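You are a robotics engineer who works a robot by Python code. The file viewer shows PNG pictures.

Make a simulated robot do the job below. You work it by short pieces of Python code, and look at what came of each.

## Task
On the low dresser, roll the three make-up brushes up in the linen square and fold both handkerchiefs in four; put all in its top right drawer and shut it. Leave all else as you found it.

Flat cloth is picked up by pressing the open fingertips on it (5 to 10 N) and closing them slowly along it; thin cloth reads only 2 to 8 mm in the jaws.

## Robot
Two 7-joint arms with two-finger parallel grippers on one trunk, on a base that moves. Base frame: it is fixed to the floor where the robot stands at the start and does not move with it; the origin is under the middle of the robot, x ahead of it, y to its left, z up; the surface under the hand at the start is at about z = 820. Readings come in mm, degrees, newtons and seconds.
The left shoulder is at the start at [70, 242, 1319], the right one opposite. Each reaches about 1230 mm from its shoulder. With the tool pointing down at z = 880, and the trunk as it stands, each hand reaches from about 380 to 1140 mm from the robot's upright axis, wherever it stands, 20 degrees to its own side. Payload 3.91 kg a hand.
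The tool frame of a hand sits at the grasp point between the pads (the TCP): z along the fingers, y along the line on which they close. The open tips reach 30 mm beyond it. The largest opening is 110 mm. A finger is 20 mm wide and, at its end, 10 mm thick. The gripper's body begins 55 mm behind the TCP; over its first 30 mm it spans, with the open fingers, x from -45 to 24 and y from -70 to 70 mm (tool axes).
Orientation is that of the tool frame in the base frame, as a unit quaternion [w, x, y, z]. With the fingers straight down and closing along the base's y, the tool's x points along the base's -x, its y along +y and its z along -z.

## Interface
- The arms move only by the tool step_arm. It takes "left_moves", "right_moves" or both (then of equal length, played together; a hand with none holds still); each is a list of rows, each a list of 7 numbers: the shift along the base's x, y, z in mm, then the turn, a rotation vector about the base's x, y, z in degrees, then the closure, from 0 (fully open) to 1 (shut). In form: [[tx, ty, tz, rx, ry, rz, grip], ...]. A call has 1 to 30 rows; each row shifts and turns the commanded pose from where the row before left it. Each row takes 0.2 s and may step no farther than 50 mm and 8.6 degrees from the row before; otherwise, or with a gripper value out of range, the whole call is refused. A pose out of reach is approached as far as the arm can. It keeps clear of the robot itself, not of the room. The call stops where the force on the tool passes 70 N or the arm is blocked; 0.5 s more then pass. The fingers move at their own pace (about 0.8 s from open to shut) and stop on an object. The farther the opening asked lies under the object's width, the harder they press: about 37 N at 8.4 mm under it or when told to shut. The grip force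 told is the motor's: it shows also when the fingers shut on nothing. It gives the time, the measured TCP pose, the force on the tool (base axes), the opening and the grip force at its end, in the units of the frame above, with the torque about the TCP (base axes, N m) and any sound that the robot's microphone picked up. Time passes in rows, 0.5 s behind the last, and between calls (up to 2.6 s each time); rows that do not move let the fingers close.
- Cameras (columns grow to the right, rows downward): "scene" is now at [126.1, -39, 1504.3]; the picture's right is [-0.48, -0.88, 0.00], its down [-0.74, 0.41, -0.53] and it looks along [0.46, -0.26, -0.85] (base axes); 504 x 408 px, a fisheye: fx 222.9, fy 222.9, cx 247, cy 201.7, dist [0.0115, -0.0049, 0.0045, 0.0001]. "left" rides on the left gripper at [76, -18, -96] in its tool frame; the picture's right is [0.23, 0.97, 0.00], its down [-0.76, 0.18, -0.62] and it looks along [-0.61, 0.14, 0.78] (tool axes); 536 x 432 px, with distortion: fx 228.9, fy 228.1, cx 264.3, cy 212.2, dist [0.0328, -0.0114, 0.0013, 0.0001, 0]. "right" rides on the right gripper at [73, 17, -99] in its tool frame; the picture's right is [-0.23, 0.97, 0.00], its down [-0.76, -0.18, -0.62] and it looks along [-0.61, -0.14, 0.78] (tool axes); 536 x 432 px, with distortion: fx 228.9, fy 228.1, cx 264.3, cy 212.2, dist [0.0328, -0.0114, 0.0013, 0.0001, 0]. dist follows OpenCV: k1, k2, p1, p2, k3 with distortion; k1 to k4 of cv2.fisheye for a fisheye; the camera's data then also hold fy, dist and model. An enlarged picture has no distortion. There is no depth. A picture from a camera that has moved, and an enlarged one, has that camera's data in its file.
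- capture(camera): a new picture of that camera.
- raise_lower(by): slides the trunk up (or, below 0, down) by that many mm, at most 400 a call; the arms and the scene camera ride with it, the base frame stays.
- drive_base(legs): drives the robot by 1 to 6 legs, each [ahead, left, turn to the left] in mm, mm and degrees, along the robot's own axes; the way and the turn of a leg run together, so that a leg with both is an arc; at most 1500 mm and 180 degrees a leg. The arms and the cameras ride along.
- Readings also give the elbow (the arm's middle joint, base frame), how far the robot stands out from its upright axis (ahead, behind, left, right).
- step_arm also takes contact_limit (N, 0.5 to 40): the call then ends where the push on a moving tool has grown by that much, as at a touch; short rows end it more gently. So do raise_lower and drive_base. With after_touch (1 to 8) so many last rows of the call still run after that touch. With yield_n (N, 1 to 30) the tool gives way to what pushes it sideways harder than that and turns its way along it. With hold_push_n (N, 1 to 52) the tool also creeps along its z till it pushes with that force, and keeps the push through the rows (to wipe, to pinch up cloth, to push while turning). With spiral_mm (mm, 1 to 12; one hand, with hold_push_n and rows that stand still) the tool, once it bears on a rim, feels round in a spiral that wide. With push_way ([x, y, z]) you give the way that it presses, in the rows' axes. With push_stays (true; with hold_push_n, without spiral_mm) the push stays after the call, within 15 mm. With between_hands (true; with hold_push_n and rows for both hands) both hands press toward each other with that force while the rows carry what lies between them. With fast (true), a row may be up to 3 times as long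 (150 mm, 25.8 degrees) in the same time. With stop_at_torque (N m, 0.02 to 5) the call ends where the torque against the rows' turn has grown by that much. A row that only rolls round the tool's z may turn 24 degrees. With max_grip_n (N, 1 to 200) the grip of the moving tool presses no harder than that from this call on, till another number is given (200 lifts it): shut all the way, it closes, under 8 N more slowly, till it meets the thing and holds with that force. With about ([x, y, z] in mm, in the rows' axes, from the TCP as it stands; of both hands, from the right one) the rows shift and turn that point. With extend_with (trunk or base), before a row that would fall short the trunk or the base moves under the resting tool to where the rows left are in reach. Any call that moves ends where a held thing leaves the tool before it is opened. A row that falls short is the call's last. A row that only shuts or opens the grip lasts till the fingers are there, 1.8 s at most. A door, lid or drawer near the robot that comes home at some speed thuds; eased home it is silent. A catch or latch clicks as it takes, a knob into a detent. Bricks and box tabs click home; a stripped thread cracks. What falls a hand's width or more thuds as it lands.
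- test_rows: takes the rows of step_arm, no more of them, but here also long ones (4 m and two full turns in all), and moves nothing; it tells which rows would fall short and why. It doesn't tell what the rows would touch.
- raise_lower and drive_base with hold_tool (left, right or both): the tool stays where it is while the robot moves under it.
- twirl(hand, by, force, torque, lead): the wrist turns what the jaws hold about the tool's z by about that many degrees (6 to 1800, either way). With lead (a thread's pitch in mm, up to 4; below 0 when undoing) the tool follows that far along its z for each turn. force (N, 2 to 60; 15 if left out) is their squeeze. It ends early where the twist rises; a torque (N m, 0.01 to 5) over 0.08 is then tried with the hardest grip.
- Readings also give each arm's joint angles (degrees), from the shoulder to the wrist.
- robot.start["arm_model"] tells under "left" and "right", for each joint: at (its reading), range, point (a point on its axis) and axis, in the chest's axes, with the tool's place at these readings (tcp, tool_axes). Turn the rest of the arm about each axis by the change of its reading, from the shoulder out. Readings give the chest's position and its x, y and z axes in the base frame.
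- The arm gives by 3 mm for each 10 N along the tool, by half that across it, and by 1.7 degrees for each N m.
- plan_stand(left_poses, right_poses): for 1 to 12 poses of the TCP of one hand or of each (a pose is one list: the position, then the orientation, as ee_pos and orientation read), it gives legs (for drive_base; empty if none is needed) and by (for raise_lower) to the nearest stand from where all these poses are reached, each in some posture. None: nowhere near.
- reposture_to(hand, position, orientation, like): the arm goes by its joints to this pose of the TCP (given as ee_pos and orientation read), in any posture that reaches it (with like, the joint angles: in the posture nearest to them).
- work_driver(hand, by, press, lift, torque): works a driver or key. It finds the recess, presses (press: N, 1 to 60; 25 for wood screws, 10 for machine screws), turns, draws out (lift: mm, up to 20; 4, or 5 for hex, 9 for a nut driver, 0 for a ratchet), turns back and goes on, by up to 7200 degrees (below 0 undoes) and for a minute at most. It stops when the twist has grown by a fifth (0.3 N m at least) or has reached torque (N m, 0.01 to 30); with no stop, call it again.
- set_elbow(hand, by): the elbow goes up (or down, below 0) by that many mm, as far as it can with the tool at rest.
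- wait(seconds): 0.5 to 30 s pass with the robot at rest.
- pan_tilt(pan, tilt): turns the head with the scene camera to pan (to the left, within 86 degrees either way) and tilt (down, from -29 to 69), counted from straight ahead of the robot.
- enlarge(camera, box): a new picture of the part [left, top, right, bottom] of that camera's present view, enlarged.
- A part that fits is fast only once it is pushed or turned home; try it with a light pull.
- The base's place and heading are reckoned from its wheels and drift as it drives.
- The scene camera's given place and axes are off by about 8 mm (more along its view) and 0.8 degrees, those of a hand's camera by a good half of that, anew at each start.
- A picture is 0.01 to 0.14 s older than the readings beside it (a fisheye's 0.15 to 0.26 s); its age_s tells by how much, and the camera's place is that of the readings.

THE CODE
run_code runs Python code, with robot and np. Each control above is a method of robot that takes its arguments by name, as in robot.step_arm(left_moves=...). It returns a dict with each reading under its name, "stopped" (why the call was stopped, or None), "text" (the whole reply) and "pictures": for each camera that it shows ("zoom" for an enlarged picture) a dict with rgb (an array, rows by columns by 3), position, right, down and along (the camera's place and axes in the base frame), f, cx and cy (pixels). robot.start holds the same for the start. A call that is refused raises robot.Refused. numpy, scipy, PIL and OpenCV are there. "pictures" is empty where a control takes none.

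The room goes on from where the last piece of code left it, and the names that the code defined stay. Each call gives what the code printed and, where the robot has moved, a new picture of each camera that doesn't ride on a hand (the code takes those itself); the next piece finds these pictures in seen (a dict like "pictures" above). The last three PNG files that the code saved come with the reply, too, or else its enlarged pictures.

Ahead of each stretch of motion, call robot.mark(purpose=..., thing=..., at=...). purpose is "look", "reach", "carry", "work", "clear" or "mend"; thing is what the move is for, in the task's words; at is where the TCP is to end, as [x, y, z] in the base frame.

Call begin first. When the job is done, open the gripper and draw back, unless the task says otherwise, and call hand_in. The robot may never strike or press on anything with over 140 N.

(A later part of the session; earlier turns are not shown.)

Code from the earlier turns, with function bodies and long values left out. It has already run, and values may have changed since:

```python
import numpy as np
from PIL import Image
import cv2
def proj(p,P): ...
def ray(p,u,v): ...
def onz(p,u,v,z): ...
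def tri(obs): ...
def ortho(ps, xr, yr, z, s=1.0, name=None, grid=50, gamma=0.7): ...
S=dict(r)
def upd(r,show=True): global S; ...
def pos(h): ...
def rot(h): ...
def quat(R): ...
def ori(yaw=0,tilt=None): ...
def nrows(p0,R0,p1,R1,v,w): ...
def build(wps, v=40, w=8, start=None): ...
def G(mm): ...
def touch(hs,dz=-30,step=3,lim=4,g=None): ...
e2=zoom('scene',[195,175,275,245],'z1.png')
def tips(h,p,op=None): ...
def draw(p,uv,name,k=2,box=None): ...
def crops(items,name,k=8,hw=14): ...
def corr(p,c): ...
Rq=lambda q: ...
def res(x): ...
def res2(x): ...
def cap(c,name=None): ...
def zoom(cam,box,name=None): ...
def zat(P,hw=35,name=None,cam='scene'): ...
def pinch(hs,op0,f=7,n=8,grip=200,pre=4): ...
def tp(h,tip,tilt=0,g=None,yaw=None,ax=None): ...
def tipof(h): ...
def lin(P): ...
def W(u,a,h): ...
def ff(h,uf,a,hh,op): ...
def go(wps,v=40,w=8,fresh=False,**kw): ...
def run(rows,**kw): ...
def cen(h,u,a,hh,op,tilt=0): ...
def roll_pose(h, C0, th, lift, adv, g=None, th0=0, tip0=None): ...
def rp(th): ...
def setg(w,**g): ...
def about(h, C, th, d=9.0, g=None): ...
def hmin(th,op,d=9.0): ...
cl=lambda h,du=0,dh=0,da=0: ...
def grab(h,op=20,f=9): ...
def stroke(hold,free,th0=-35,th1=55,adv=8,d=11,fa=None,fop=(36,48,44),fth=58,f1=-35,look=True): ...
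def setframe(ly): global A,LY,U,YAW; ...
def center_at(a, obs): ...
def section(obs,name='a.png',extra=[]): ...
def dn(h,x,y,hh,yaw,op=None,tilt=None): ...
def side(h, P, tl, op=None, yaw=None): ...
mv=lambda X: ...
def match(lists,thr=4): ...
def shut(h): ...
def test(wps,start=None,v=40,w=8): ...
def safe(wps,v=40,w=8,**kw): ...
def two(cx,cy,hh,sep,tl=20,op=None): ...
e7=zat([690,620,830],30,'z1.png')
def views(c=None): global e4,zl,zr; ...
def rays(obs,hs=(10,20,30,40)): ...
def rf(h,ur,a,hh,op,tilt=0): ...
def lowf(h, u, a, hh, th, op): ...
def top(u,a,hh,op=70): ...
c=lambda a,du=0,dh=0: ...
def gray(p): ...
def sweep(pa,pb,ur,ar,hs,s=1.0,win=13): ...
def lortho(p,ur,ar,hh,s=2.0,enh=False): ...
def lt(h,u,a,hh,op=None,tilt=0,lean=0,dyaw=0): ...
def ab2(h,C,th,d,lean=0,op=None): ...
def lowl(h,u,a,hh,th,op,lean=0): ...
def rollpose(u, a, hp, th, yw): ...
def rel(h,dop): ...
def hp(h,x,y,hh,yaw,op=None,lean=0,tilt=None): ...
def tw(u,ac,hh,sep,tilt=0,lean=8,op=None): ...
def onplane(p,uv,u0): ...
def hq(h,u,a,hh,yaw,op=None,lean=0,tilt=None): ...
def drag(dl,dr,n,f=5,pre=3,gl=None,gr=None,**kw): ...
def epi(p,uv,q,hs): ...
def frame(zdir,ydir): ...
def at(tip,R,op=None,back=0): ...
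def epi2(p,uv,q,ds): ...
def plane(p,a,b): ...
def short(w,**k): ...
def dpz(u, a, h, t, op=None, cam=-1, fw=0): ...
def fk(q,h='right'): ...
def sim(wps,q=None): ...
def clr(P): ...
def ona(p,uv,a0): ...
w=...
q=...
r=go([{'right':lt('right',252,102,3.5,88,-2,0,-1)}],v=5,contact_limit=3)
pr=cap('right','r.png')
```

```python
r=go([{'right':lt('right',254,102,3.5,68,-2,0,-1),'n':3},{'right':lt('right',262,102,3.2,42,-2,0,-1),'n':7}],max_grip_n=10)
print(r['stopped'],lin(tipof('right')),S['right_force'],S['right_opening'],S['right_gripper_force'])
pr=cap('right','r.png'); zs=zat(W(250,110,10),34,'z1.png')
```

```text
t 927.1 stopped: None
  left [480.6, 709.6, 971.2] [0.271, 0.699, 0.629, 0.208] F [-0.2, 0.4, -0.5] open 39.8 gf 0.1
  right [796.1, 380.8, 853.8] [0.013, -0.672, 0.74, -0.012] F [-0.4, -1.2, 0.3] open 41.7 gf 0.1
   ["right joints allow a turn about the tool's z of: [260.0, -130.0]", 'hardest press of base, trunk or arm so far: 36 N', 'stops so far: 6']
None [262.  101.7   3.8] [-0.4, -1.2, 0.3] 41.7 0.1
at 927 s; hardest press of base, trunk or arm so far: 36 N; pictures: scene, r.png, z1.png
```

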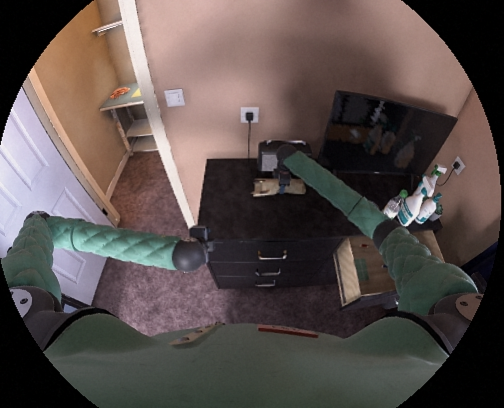

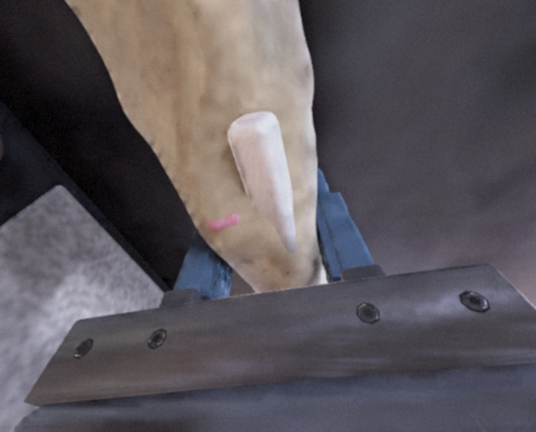

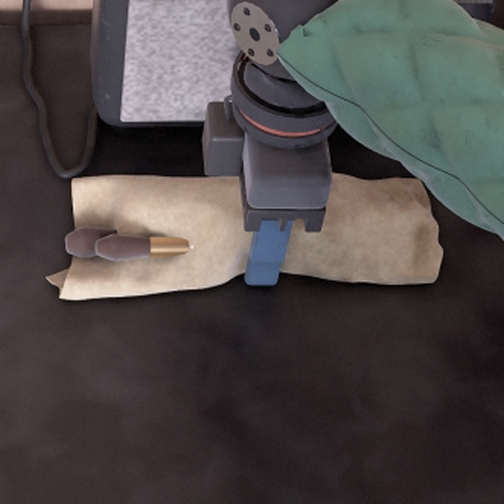

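```python
z1=zat(W(262,180,15),13,'z1.png'); z2=zat(W(262,30,15),13,'z2.png'); zr=zoom('right',[130,60,380,310],'r.png')
```

```text
at 928 s; hardest press of base, trunk or arm so far: 36 N; pictures: z1.png, z2.png, r.png
```

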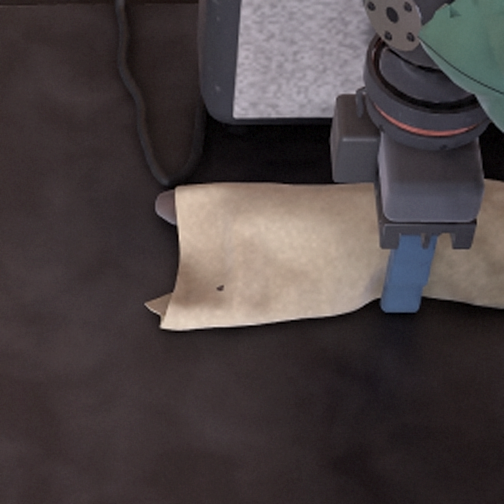

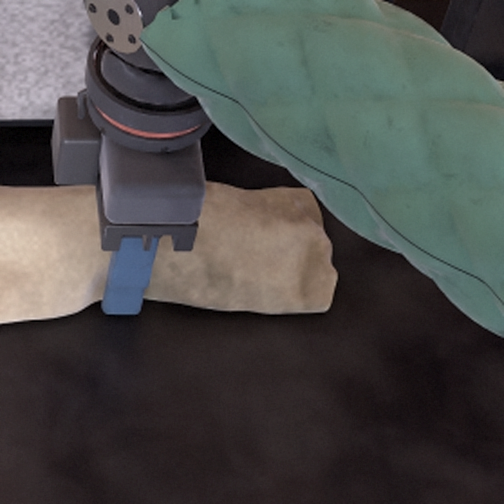

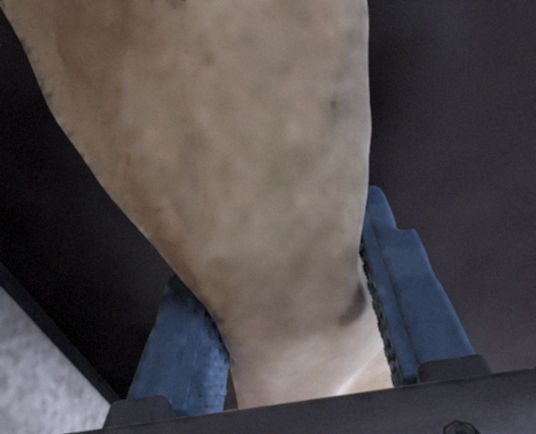

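```python
zs=zat(W(262,110,15),30,'z1.png'); pr=cap('right','r.png'); 
Image.fromarray(np.vstack([lortho(pr,(190,340),(-60,280),20,s=3,enh=True),lortho(zs,(190,340),(-60,280),20,s=3,enh=True)])).save('o.png'); print(lin(pr['position']),lin(zs['position']))
```

```text
[242.4  26.9 122.7] [-418.8  271.2  801.9]
at 928 s; hardest press of base, trunk or arm so far: 36 N; pictures: z1.png, r.png, o.png
```

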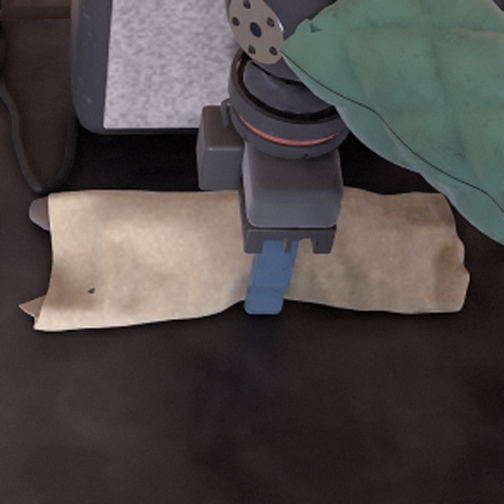

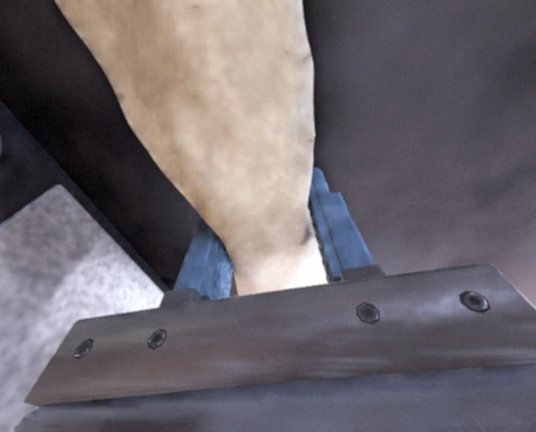

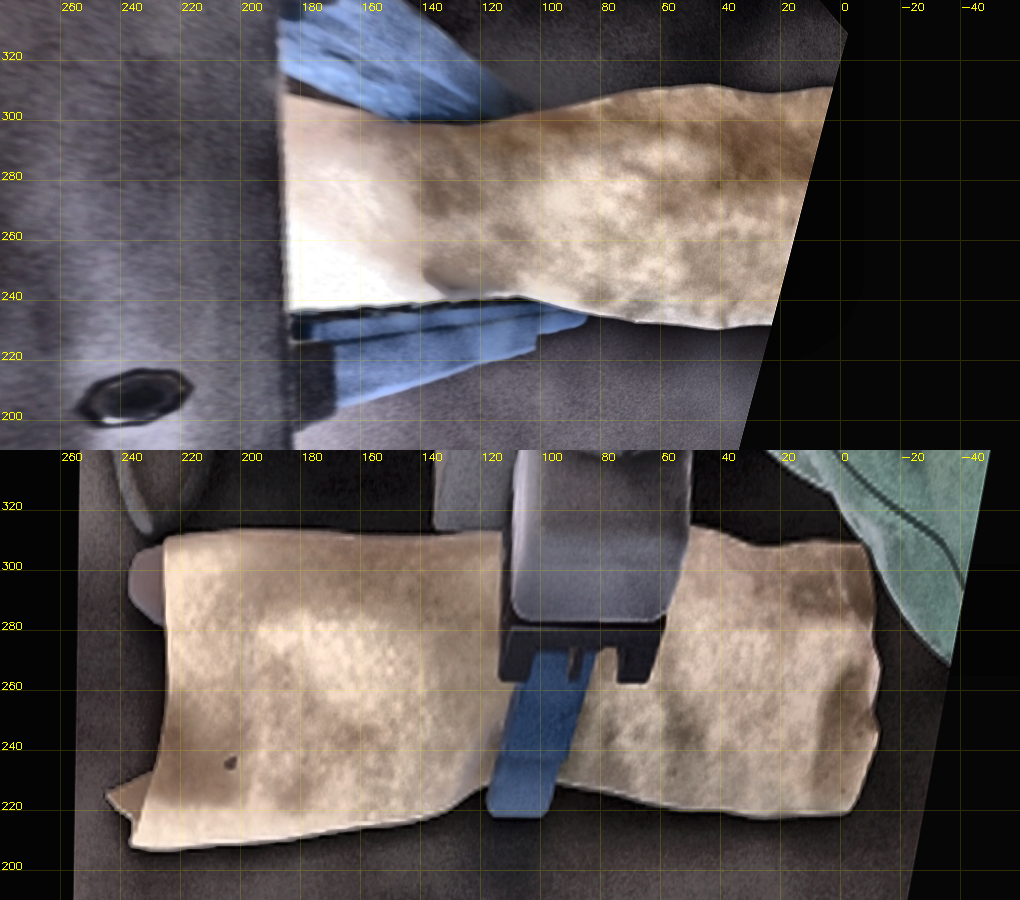

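```python
pl=cap('left'); u,v=proj(pl,W(260,180,15)); zl=zoom('left',[u-50,v-45,u+50,v+45],'l2.png')
wl=[{'left':lt('left',120,390,80,70,-18,20),'v':40},{'left':lt('left',255,335,25,100,0,35),'v':30}]
print(short(wl)); p,R,_=wl[-1]['left']; print(lin(p+R.apply([76,-18,-96])))
Image.fromarray(lortho(cap('scene'),(-40,480),(200,700),0,s=1.2,enh=True)).save('o.png')
```

```text
every row is in reach
[237.  469.5  84.6]
at 928 s; hardest press of base, trunk or arm so far: 36 N; pictures: scene, l2.png, o.png
```

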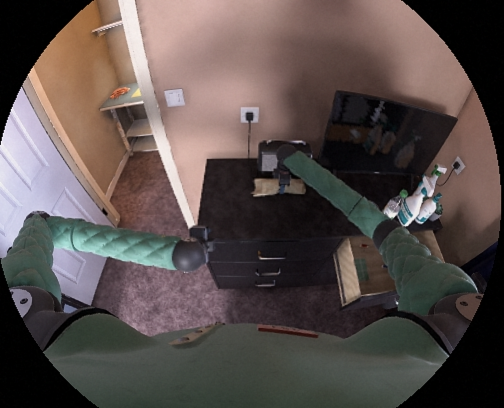

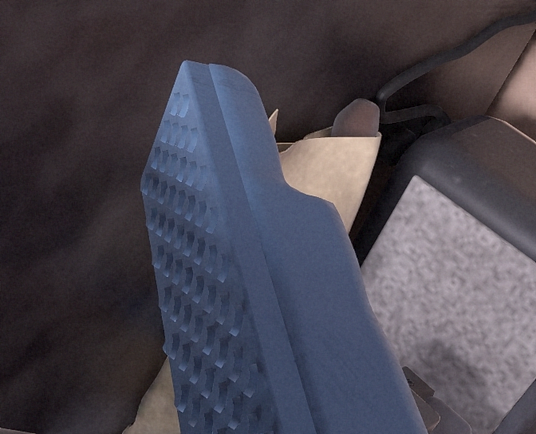

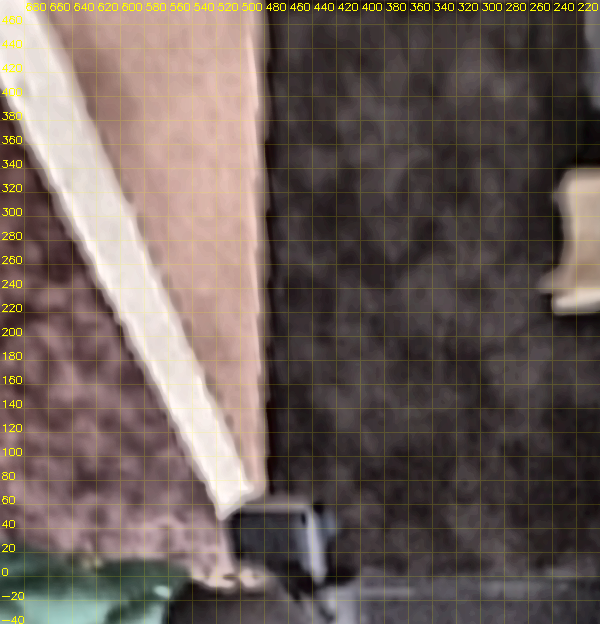

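```python
robot.mark(purpose='look',thing='linen roll with the brushes',at=list(wl[-1]['left'][0]))
r=safe(wl,w=7,fresh=True)
pl=cap('left','l.png'); u,v=proj(pl,W(260,225,15)); zl=zoom('left',[u-70,v-55,u+70,v+55],'l2.png'); print(lin(pl['position']))
zs=zat(W(262,110,15),30,'z1.png')
```

```text
t 931.2 stopped: None
  left [810.2, 628.4, 868.5] [0.206, 0.7, 0.647, -0.221] F [-0.5, 0.7, -0.6] open 99.8 gf 0.1
  right [796.5, 380.8, 853.5] [0.011, -0.672, 0.74, -0.011] F [0.2, -1.1, 0.9] open 41.7 gf 0.0
   ["left joints allow a turn about the tool's z of: [110.0, -260.0]", 'hardest press of base, trunk or arm so far: 36 N', 'stops so far: 6']
[240.2 462.7  92. ]
at 931 s; hardest press of base, trunk or arm so far: 36 N; pictures: scene, l.png, l2.png, z1.png
```

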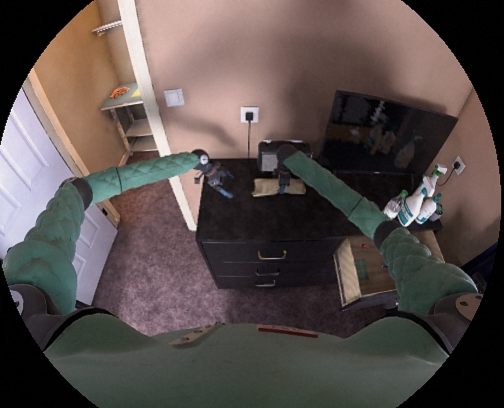

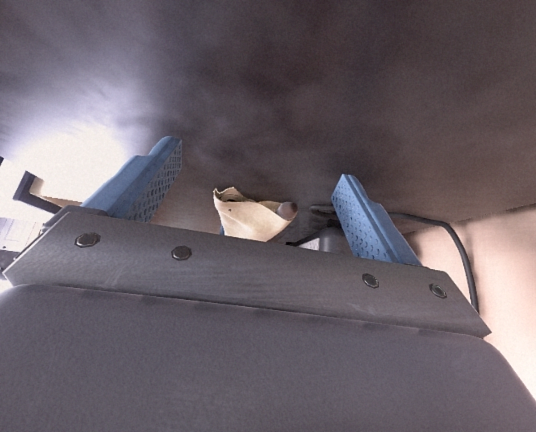

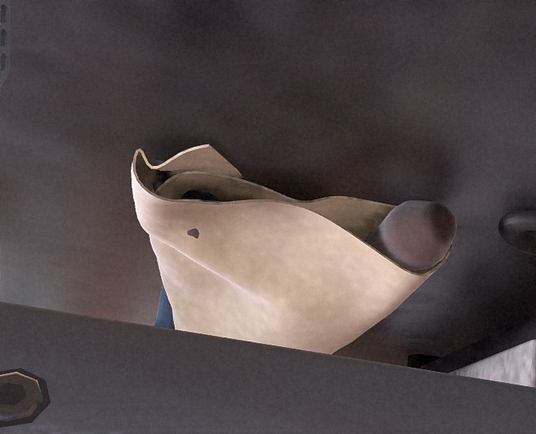

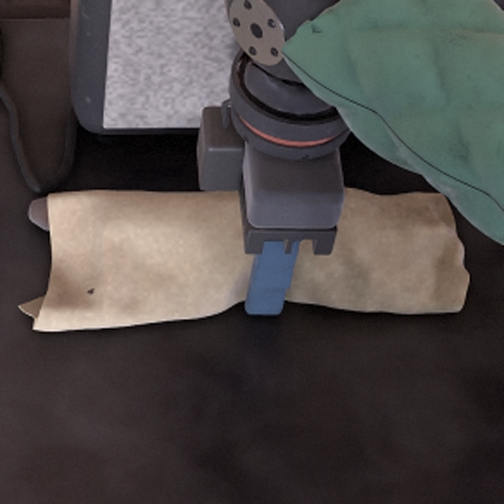

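```python
zl=zoom('left',[205,175,305,235])
im=(255*(zl['rgb']/255.)**0.6).astype(np.uint8)[::-1,::-1]
Image.fromarray(im).resize((1340,1085),Image.BICUBIC).save('l2.png')
z3=zoom('left',[208,178,258,218]); im=(255*(z3['rgb']/255.)**0.55).astype(np.uint8)[::-1,::-1]
Image.fromarray(im).resize((1072,868),Image.BICUBIC).save('l3.png')
zs=zat(W(262,200,15),14,'z1.png')
```

```text
at 931 s; hardest press of base, trunk or arm so far: 36 N; pictures: l2.png, l3.png, z1.png
```

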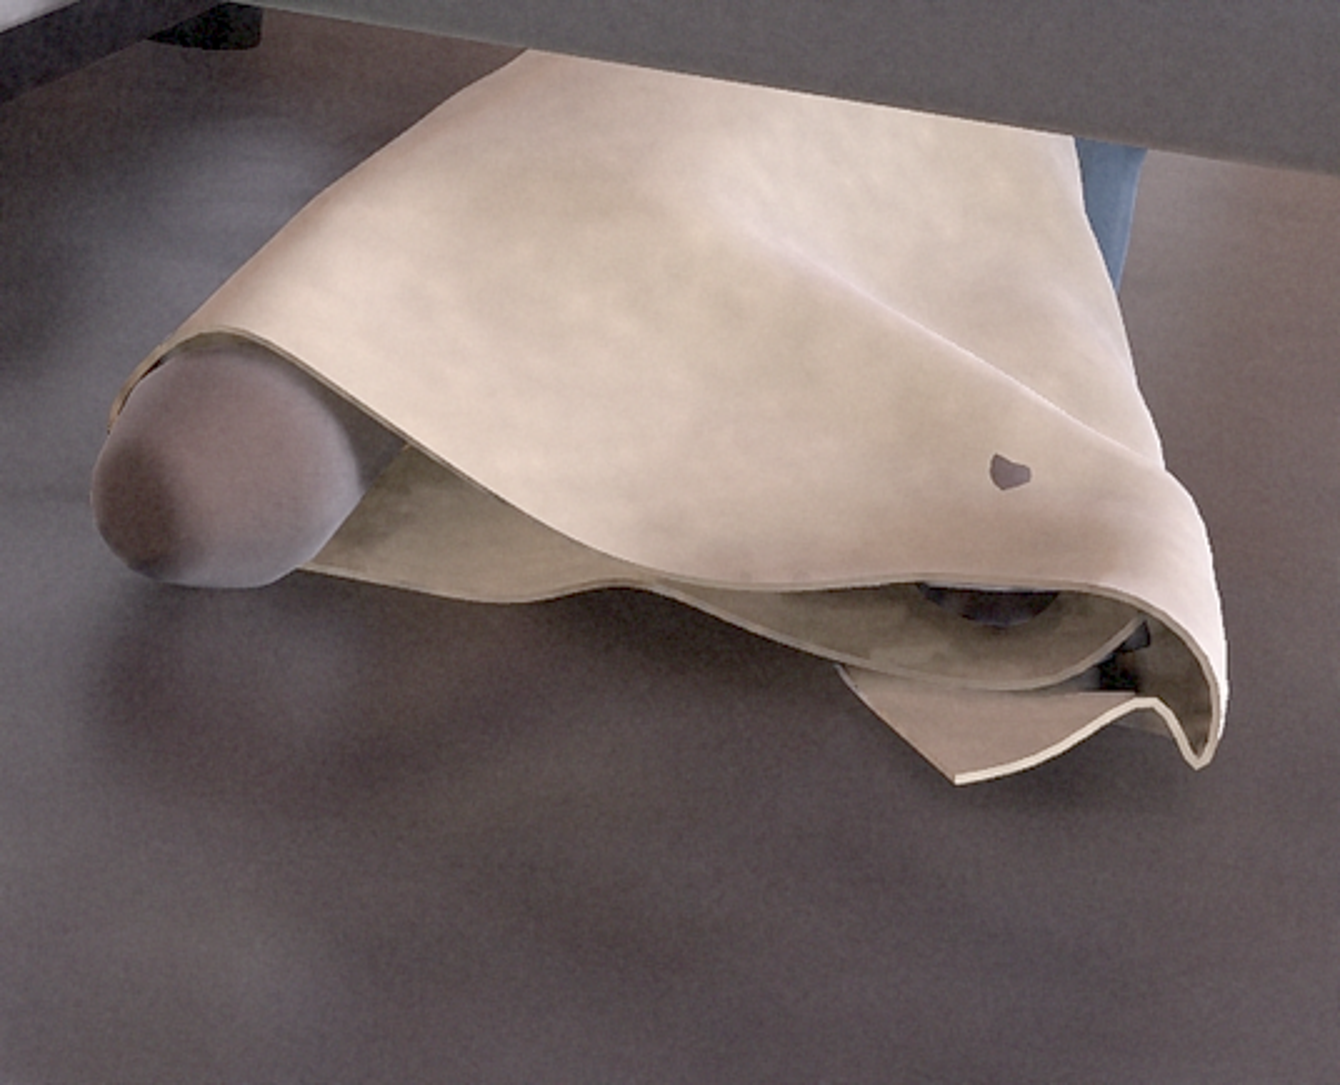

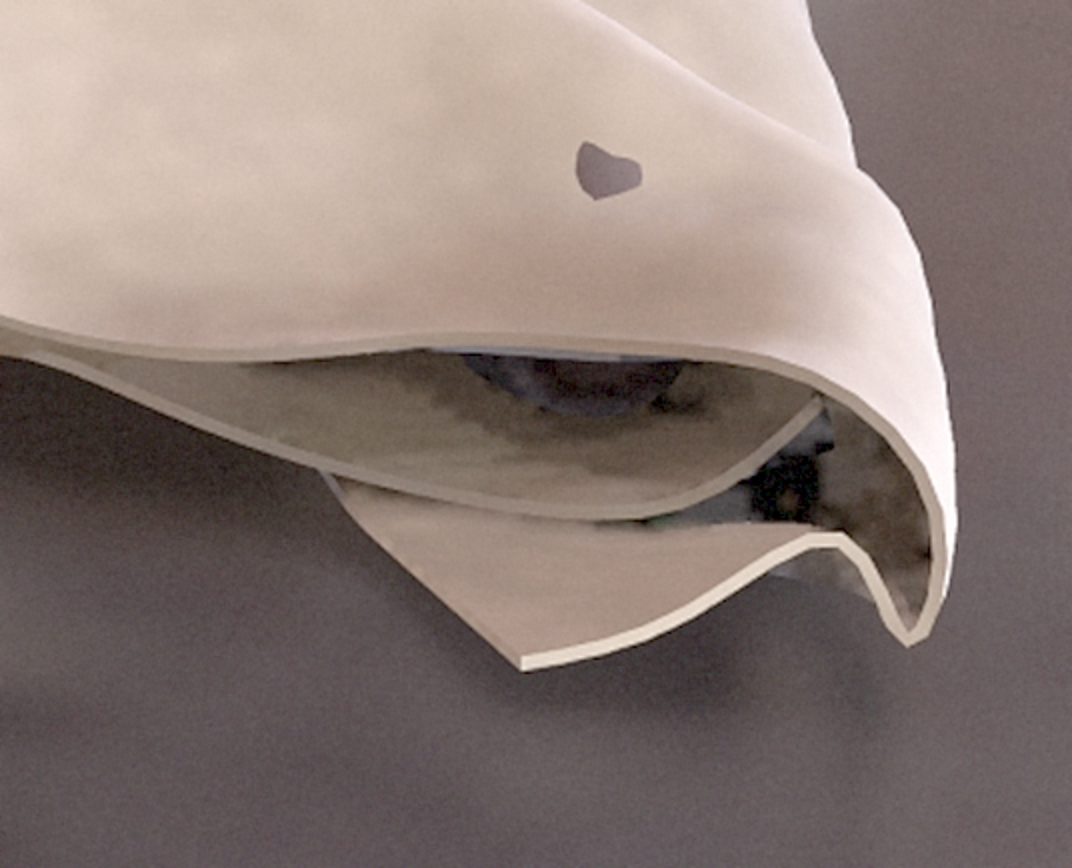

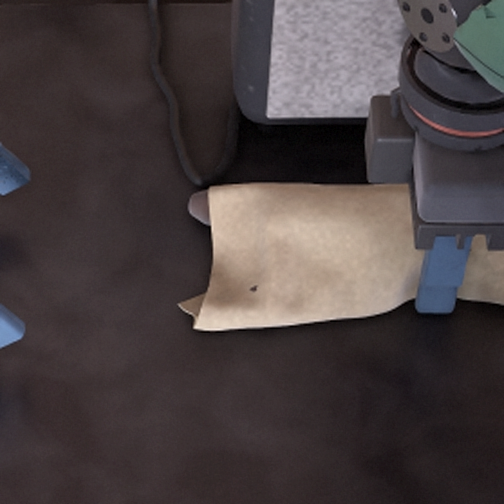

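```python
print(ab2.__code__.co_filename, dpz.__code__.co_filename)
import linecache,re
pat=re.sub(r'\d+',r'\\d+',re.escape(dpz.__code__.co_filename))
ks=[k for k in linecache.cache if re.fullmatch(pat,k)]
print(len(ks),ks[:3],ks[-3:])
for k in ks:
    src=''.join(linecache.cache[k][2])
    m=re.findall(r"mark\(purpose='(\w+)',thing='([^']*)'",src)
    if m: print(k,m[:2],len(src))
```

```text
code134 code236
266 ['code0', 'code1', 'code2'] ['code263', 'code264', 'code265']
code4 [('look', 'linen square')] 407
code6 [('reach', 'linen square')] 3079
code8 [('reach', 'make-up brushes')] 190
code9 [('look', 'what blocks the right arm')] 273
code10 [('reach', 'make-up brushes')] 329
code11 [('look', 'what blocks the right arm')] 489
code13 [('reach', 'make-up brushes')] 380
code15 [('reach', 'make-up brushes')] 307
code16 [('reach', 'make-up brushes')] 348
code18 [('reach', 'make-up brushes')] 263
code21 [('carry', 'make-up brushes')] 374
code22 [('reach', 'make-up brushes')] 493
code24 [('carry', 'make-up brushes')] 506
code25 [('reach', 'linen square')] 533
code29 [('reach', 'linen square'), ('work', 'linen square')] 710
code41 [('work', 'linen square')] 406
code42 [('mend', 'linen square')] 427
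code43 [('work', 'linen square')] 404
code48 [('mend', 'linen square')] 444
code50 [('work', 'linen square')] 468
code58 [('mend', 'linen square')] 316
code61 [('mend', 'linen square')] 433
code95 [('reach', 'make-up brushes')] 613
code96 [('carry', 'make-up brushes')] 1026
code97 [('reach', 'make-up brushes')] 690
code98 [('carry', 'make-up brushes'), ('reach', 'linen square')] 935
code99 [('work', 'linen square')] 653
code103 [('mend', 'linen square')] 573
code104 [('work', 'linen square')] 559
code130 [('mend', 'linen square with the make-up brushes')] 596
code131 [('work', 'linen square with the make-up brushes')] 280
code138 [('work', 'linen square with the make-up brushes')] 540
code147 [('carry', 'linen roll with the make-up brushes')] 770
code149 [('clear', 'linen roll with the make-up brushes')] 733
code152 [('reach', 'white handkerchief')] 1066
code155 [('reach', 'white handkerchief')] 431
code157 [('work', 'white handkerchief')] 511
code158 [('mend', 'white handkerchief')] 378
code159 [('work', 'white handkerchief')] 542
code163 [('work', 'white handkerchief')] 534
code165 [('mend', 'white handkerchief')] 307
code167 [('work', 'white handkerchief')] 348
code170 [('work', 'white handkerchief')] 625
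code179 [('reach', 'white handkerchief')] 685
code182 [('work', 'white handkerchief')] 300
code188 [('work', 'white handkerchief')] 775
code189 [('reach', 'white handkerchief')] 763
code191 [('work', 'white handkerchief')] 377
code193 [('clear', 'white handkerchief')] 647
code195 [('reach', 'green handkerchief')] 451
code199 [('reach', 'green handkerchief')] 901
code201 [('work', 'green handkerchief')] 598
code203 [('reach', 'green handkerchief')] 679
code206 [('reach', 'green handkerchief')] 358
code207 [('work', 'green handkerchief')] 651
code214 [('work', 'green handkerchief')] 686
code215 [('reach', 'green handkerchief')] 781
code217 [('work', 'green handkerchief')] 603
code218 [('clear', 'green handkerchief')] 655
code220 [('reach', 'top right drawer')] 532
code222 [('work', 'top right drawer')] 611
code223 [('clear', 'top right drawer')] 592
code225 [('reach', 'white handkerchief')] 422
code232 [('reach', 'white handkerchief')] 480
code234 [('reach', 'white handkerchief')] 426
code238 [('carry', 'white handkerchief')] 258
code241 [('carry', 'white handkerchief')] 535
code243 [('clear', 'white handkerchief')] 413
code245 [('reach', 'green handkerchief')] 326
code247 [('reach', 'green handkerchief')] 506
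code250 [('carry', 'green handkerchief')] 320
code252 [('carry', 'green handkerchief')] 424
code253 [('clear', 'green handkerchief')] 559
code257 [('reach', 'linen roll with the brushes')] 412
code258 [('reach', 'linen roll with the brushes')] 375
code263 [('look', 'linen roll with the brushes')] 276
at 931 s; hardest press of base, trunk or arm so far: 36 N; pictures: none, as the robot has not moved
```

```python
pics={k:v for k,v in globals().items() if isinstance(v,dict) and 'rgb' in v and 'position' in v}
print(len(pics),list(pics))
th=[]
for k,v in pics.items():
    im=cv2.resize(np.ascontiguousarray(v['rgb']),(200,180),interpolation=cv2.INTER_AREA); cv2.putText(im,k,(3,14),0,0.5,(0,255,255),1); th.append(im)
while len(th)%7: th.append(np.zeros((180,200,3),np.uint8))
Image.fromarray(np.vstack([np.hstack(th[i:i+7]) for i in range(0,len(th),7)])).save('a.png')
```

```text
67 ['z1', 'z2', 'z3', 'z', 'sc', 'L0', 'R0', 'sc2', 'a2', 'a3', 'sc3', 'b1', 'b2', 'b3', 'L1', 'sc4', 'c1', 'c2', 'R1', 'sc5', 'c3', 'c4', 'R2', 'L2', 'sc6', 'e1', 'R3', 'R4', 'R5', 'R6', 'e2', 'R7', 'R8', 'L8', 'e3', 'R9', 'L9', 'e4', 'zr', 'zl', 'zl0', 'e5', 'e6', 'e7', 'zl2', 'zr2', 'e8', 'pr', 'pl', 'es', 'zr3', 'pb', 'ew', 'eg', 'ew2', 'et', 'eg2', 'eg3', 'zl3', 'zl4', 'ed', 'eh', 'zs', 'zd', 'zb', 'zsb', 'zg']
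at 931 s; hardest press of base, trunk or arm so far: 36 N; pictures: a.png
```

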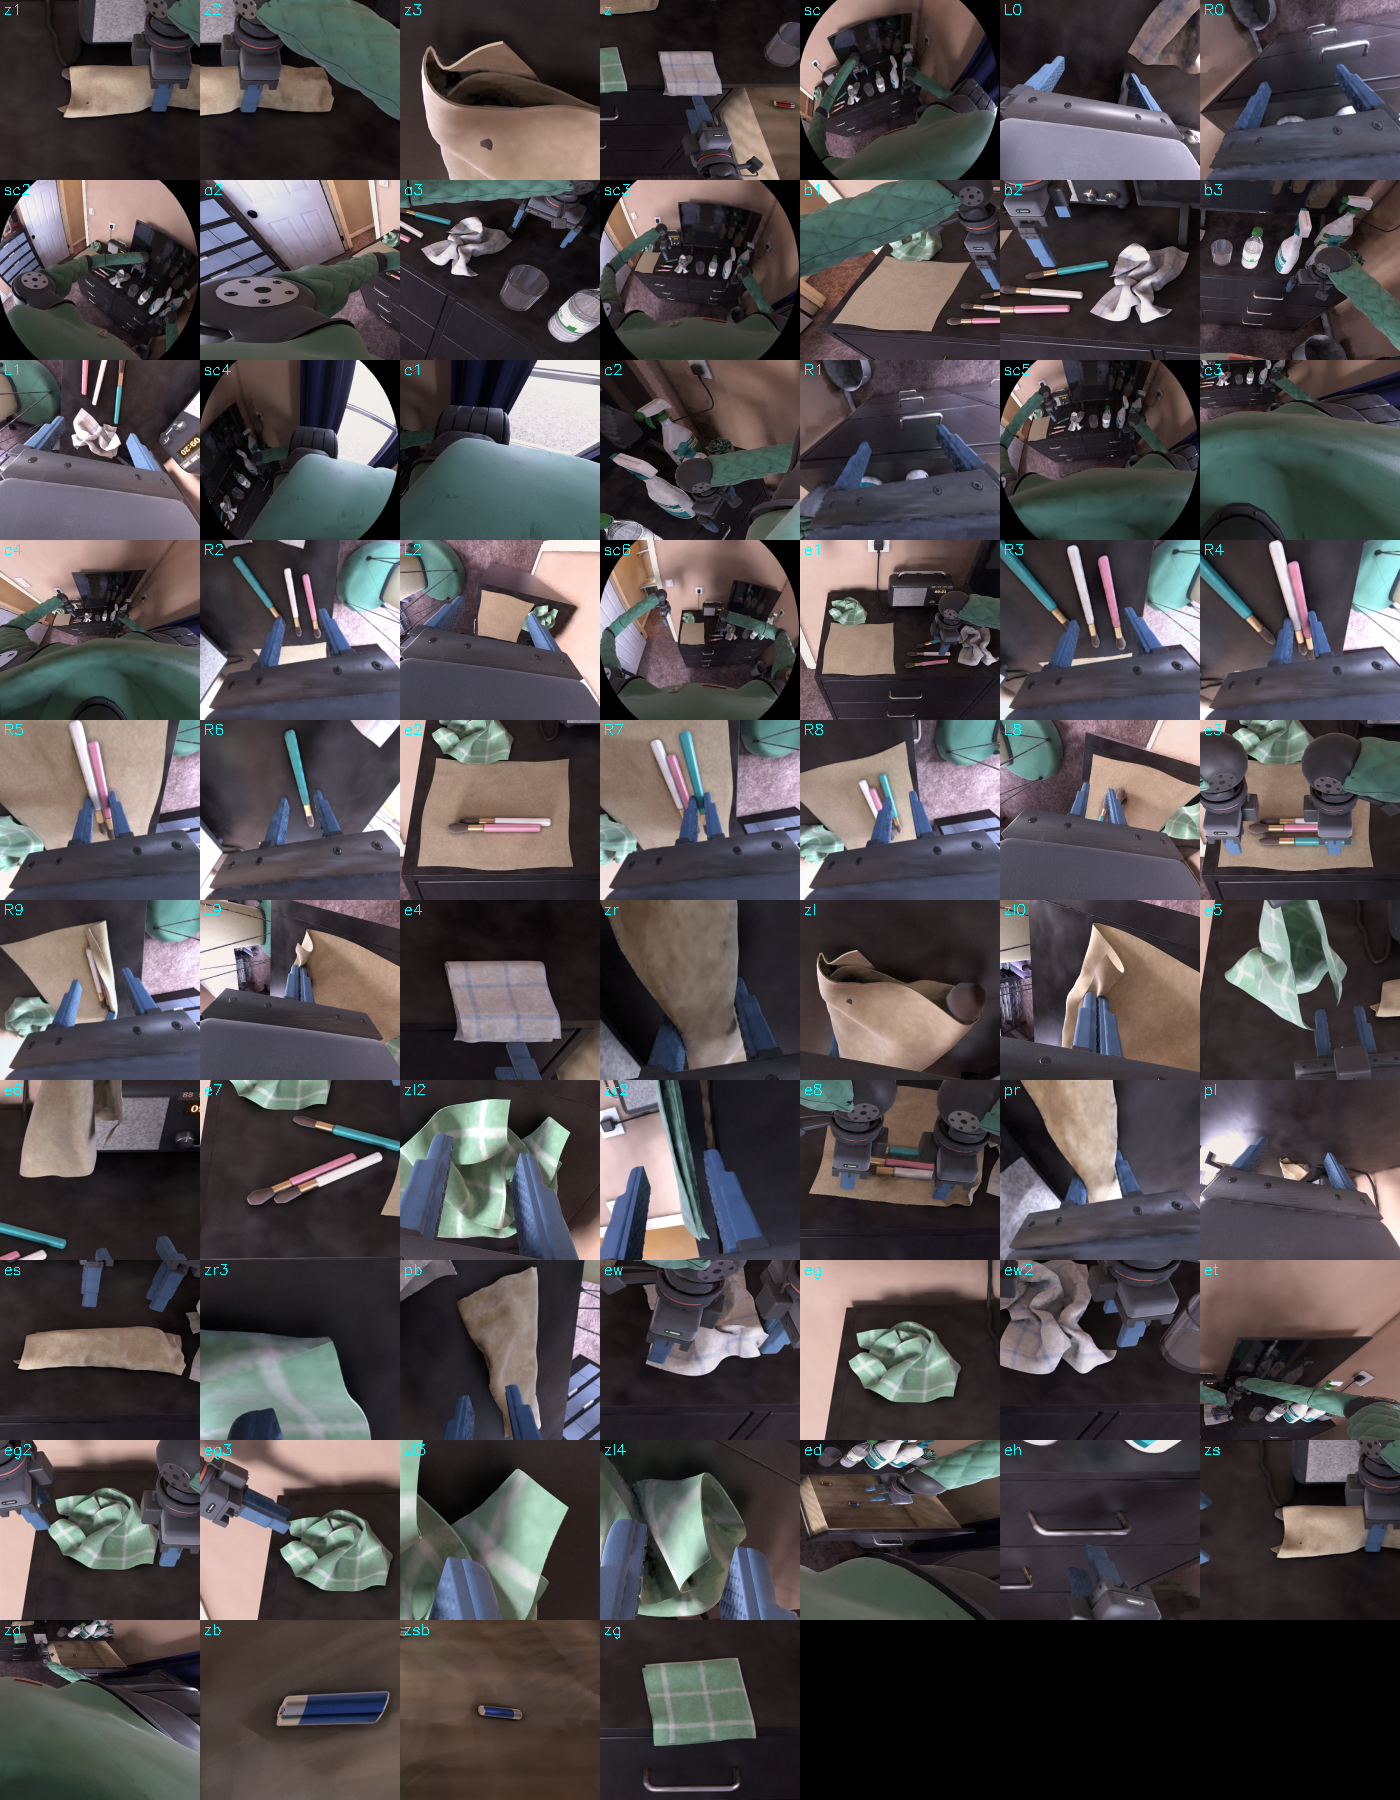

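```python
a1=lortho(e7,(20,280),(60,400),8,s=2.6); a2_=lortho(e2,(-20,330),(130,500),2,s=2.4)
Image.fromarray(a1).save('a.png'); Image.fromarray(a2_).save('b.png')
print(lin(onz(e7,252,252,828)),lin(onz(e2,252,252,822)))
```

```text
[139.  338.4   8. ] [145.6 311.3   2. ]
at 931 s; hardest press of base, trunk or arm so far: 36 N; pictures: a.png, b.png
```

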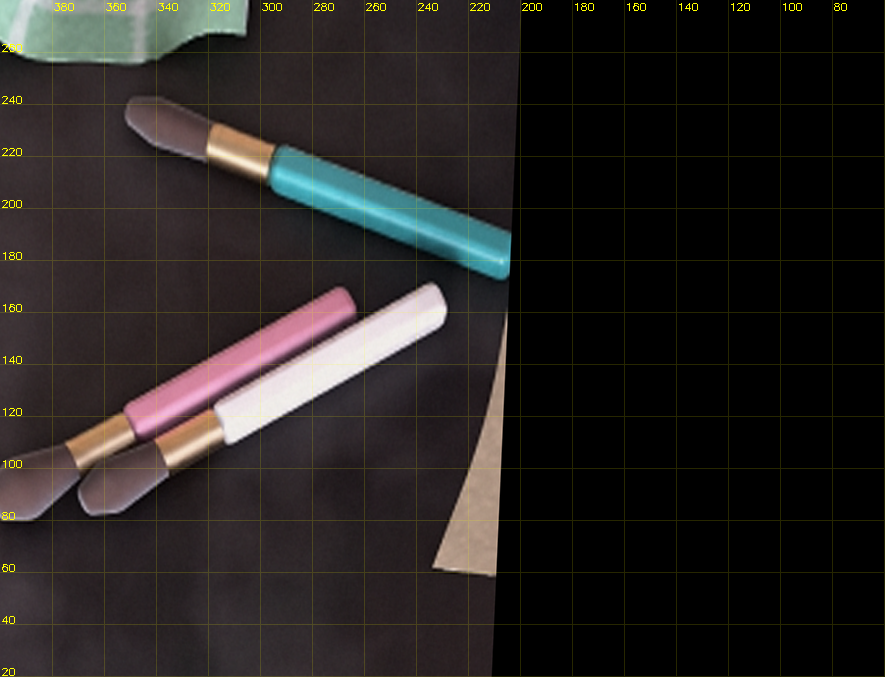

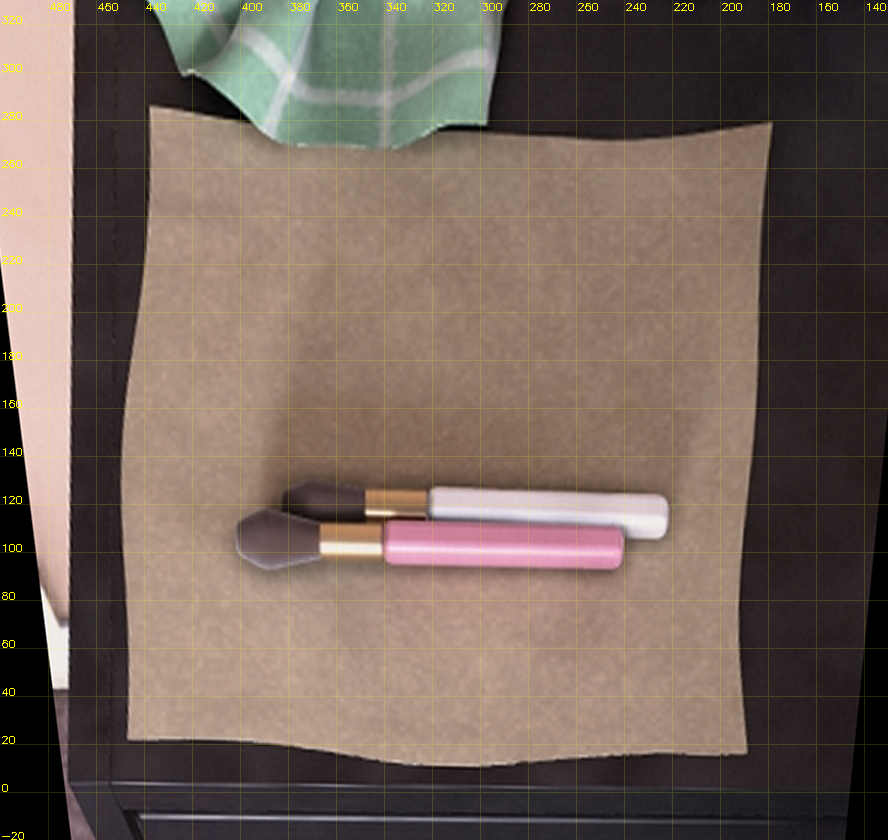

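```python
wl=[{'left':lt('left',263,250,52,106,0,25),'v':25},{'left':lt('left',265,196,42,108,0,20),'v':20},{'left':lt('left',265,190,20,108,0,20),'v':11}]
print(short(wl))
robot.mark(purpose='mend',thing='linen roll with the brushes',at=list(lt('left',265,188,7,108,0,20)[0]))
r=safe(wl,w=6)
if not r['stopped']: r=go([{'left':lt('left',265,188,7,108,0,20)}],v=4,contact_limit=3)
def v3(c=(262,110,15),hw=30):
    global zs,zl,zr,pl,pr
    zs=zat(W(*c),hw,'z1.png'); pl=cap('left'); pr=cap('right')
    zl=zoom('left',[120,0,420,300]); zr=zoom('right',[110,0,410,300])
    g=lambda p:(255*(p['rgb']/255.)**0.75).astype(np.uint8)
    Image.fromarray(np.hstack([g(zl),g(zr)])).save('lr.png')
    print('L',lin(tipof('left')).round(1),S['left_opening'],S['left_gripper_force'],'R',lin(tipof('right')).round(1),S['right_opening'],S['right_gripper_force'])
v3()
```

```text
every row is in reach
t 934.2 stopped: None
  left [807.3, 476.5, 868.6] [0.118, 0.723, 0.668, -0.128] F [0.0, 0.2, -0.3] open 108.0 gf 0.1
  right [796.3, 379.2, 853.6] [0.012, -0.672, 0.74, -0.01] F [0.1, -1.2, 0.6] open 41.7 gf 0.1
   ["left joints allow a turn about the tool's z of: [130.0, -160.0]", 'hardest press of base, trunk or arm so far: 36 N', 'stops so far: 6']
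t 935.5 stopped: None
  left [807.3, 474.5, 855.2] [0.119, 0.722, 0.669, -0.128] F [-0.2, 0.3, -0.4] open 108.0 gf 0.1
  right [796.4, 379.2, 853.6] [0.012, -0.672, 0.74, -0.01] F [0.0, -1.3, 0.8] open 41.7 gf 0.0
   ["left joints allow a turn about the tool's z of: [130.0, -210.0]", 'hardest press of base, trunk or arm so far: 36 N', 'stops so far: 6']
L [264.8 185.5   7. ] 108.0 0.1 R [262.3 100.1   3.6] 41.7 0.0
at 936 s; hardest press of base, trunk or arm so far: 36 N; pictures: scene, z1.png, lr.png
```

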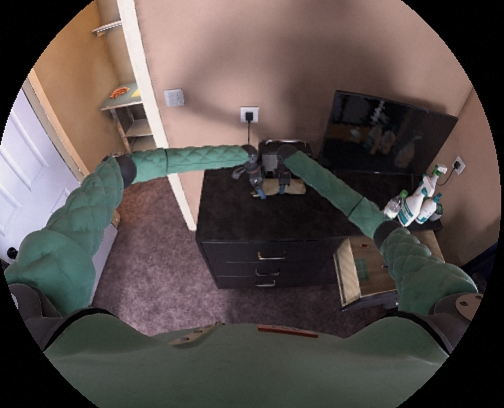

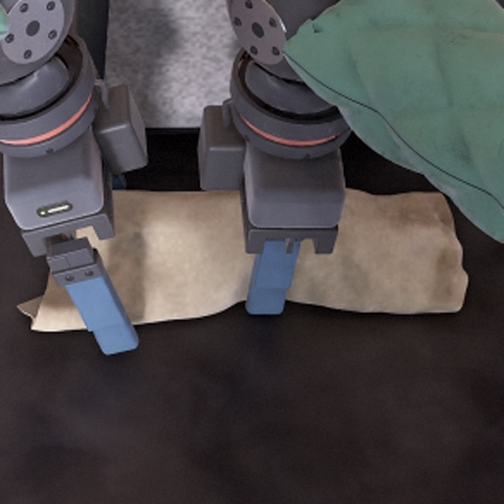

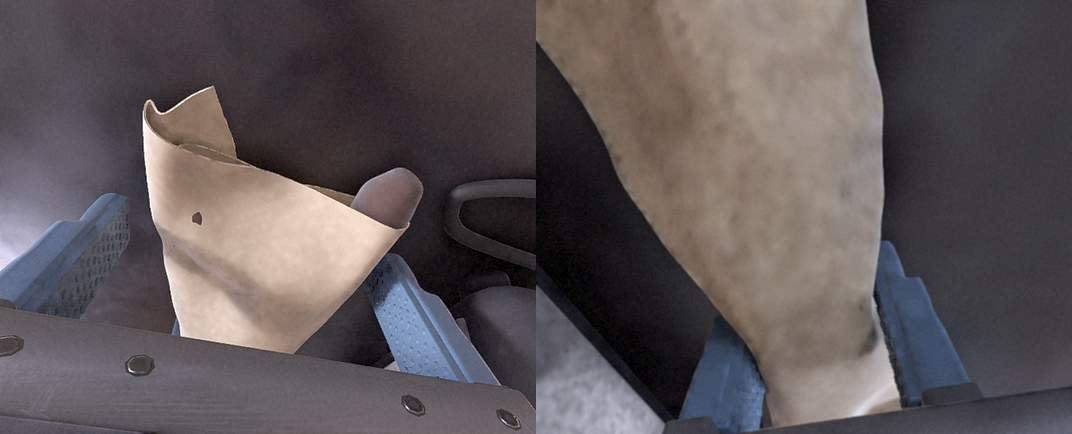

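```python
r=go([{'left':lt('left',263,188,7,92,0,20),'n':3},{'left':lt('left',258,188,7,58,0,20),'n':10}],max_grip_n=6)
v3()
```

```text
t 941.5 stopped: None
  left [800.2, 474.4, 855.1] [0.117, 0.723, 0.668, -0.129] F [-0.2, 0.1, -0.4] open 56.2 gf 0.0
  right [796.3, 379.2, 853.6] [0.012, -0.672, 0.74, -0.01] F [0.0, -1.3, 0.6] open 41.7 gf 0.1
   ["left joints allow a turn about the tool's z of: [130.0, -160.0]", 'hardest press of base, trunk or arm so far: 36 N', 'stops so far: 6']
L [257.6 184.9   6.9] 56.2 0.0 R [262.2 100.1   3.6] 41.7 0.1
at 942 s; hardest press of base, trunk or arm so far: 36 N; pictures: scene, z1.png, lr.png
```

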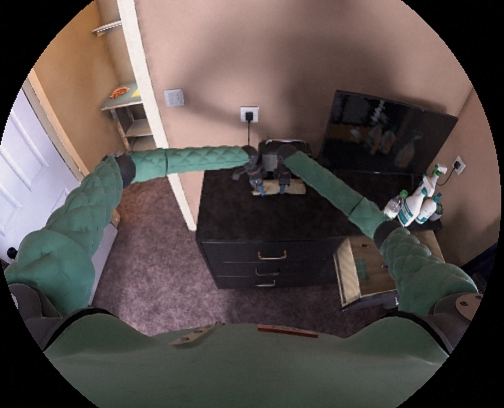

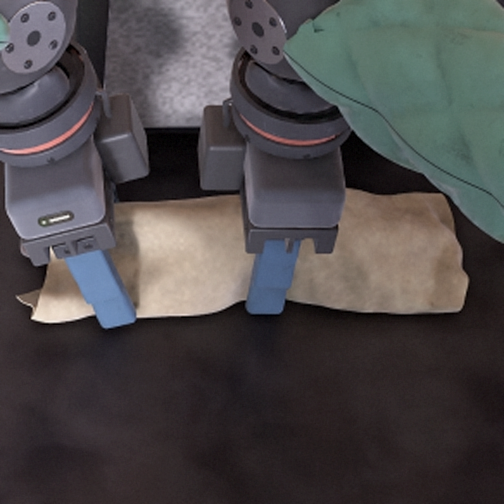

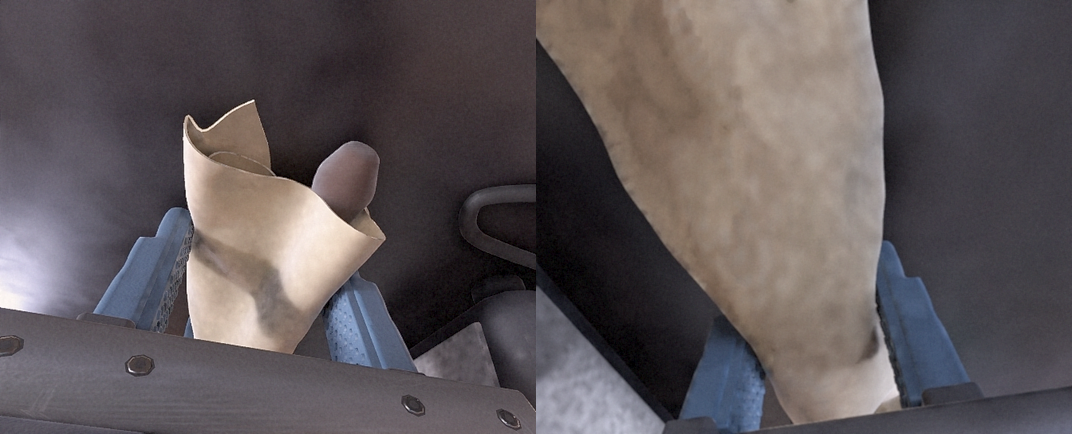

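```python
print(lin(pl['position']),lin(pr['position']))
def rr(p,uv,hs=(5,15,25,35,45)): print(uv,[tuple(int(x) for x in lin(onz(p,*uv,820+h))[:2].round()) for h in hs])
for uv in [(355,143),(346,178),(313,185),(378,180),(385,238),(300,185),(255,100),(187,117),(230,152)]: rr(zl,uv)
z4=zoom('left',[195,55,365,195]); im=(255*(z4['rgb']/255.)**0.6).astype(np.uint8)[::-1,::-1]
Image.fromarray(im).resize((1072,868),Image.BICUBIC).save('l3.png')
zs2=zat(W(262,200,15),13,'z1.png')
```

```text
[242.8 293.1 106.7] [242.6  24.8 122.4]
(355, 143) [(278, 237), (274, 243), (271, 248), (267, 254), (264, 259)]
(346, 178) [(281, 224), (277, 231), (273, 238), (269, 245), (266, 251)]
(313, 185) [(271, 219), (268, 226), (265, 233), (262, 241), (260, 248)]
(378, 180) [(291, 227), (287, 233), (282, 240), (277, 246), (272, 253)]
(385, 238) [(308, 202), (302, 211), (295, 220), (289, 229), (283, 238)]
(300, 185) [(266, 217), (264, 225), (262, 232), (259, 240), (257, 247)]
(255, 100) [(244, 242), (244, 247), (244, 252), (244, 257), (244, 262)]
(187, 117) [(225, 232), (227, 238), (229, 244), (230, 250), (232, 256)]
(230, 152) [(240, 223), (240, 230), (240, 237), (241, 244), (241, 251)]
at 942 s; hardest press of base, trunk or arm so far: 36 N; pictures: l3.png, z1.png
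```

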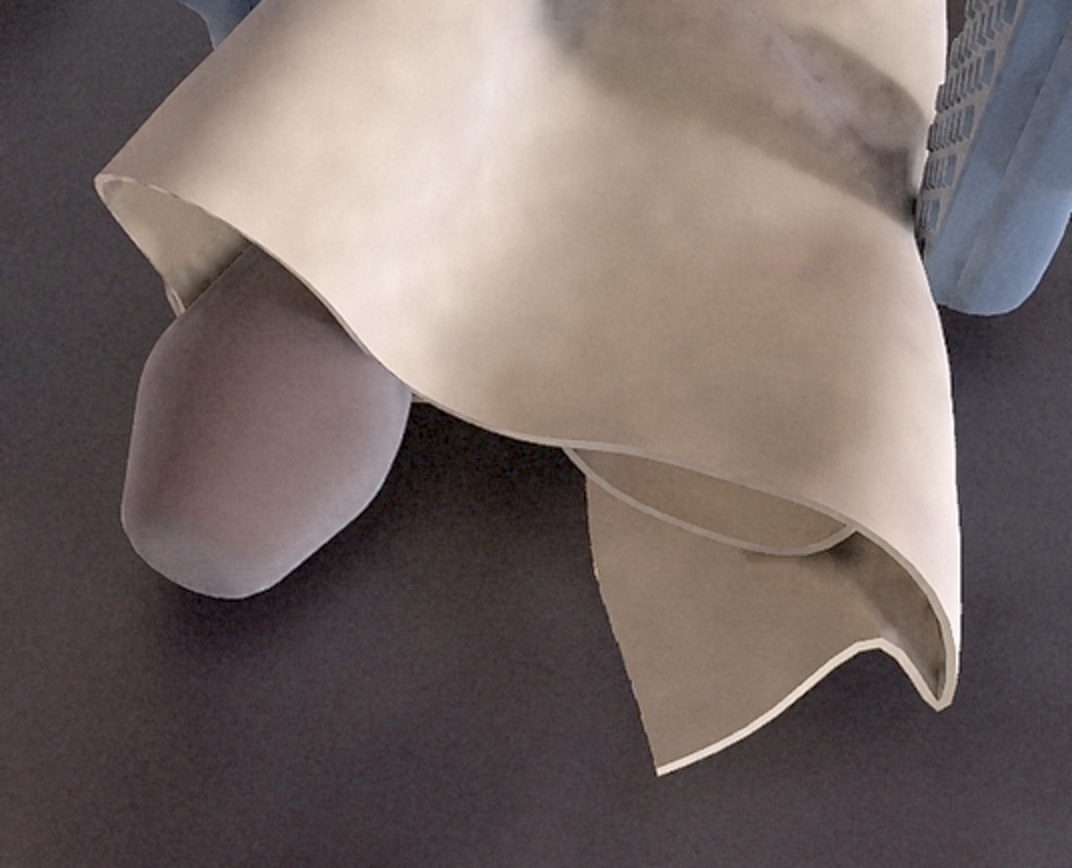

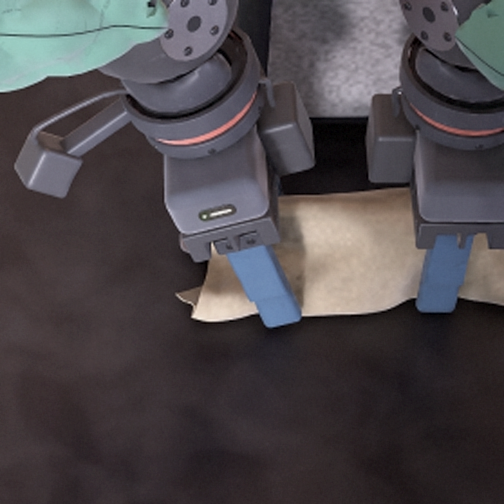

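```python
wl=[{'left':lt('left',261,190,10,72,0,20),'n':3},{'left':lt('left',262,198,44,76,0,22),'v':14},{'left':lt('left',271,262,42,20,0,36),'v':20},{'left':lt('left',274,268,10,0,0,45),'v':10}]
print(short(wl)); p,R,_=wl[-1]['left']; print(lin(p+R.apply([76,-18,-96])),lin(p+R.apply([105,-18,-96])))
robot.mark(purpose='mend',thing='make-up brush that sticks out of the roll',at=list(wl[-1]['left'][0]))
r=safe(wl,w=6,max_grip_n=200)
zl=zoom('left',[180,110,380,310]); im=(255*(zl['rgb']/255.)**0.6).astype(np.uint8)[::-1,::-1]
Image.fromarray(im).resize((1072,868),Image.BICUBIC).save('l3.png'); zs=zat(W(262,150,15),30,'z1.png'); print(lin(tipof('left')),lin(zl['position']))
```

```text
every row is in reach
[256.  410.8  45.4] [256.  431.3  24.8]
t 945.3 stopped: None
  left [822.9, 564.2, 851.4] [0.26, 0.679, 0.626, -0.281] F [-0.4, 0.2, -0.7] open 0.0 gf 28.6
  right [796.4, 380.1, 853.8] [0.011, -0.672, 0.74, -0.011] F [0.1, -1.5, 1.0] open 41.7 gf 0.1
   ["left joints allow a turn about the tool's z of: [100.0, -270.0]", 'hardest press of base, trunk or arm so far: 36 N', 'stops so far: 6']
[273.2 265.3  10.2] [258.3 405.5  55.1]
at 945 s; hardest press of base, trunk or arm so far: 36 N; pictures: scene, l3.png, z1.png
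```

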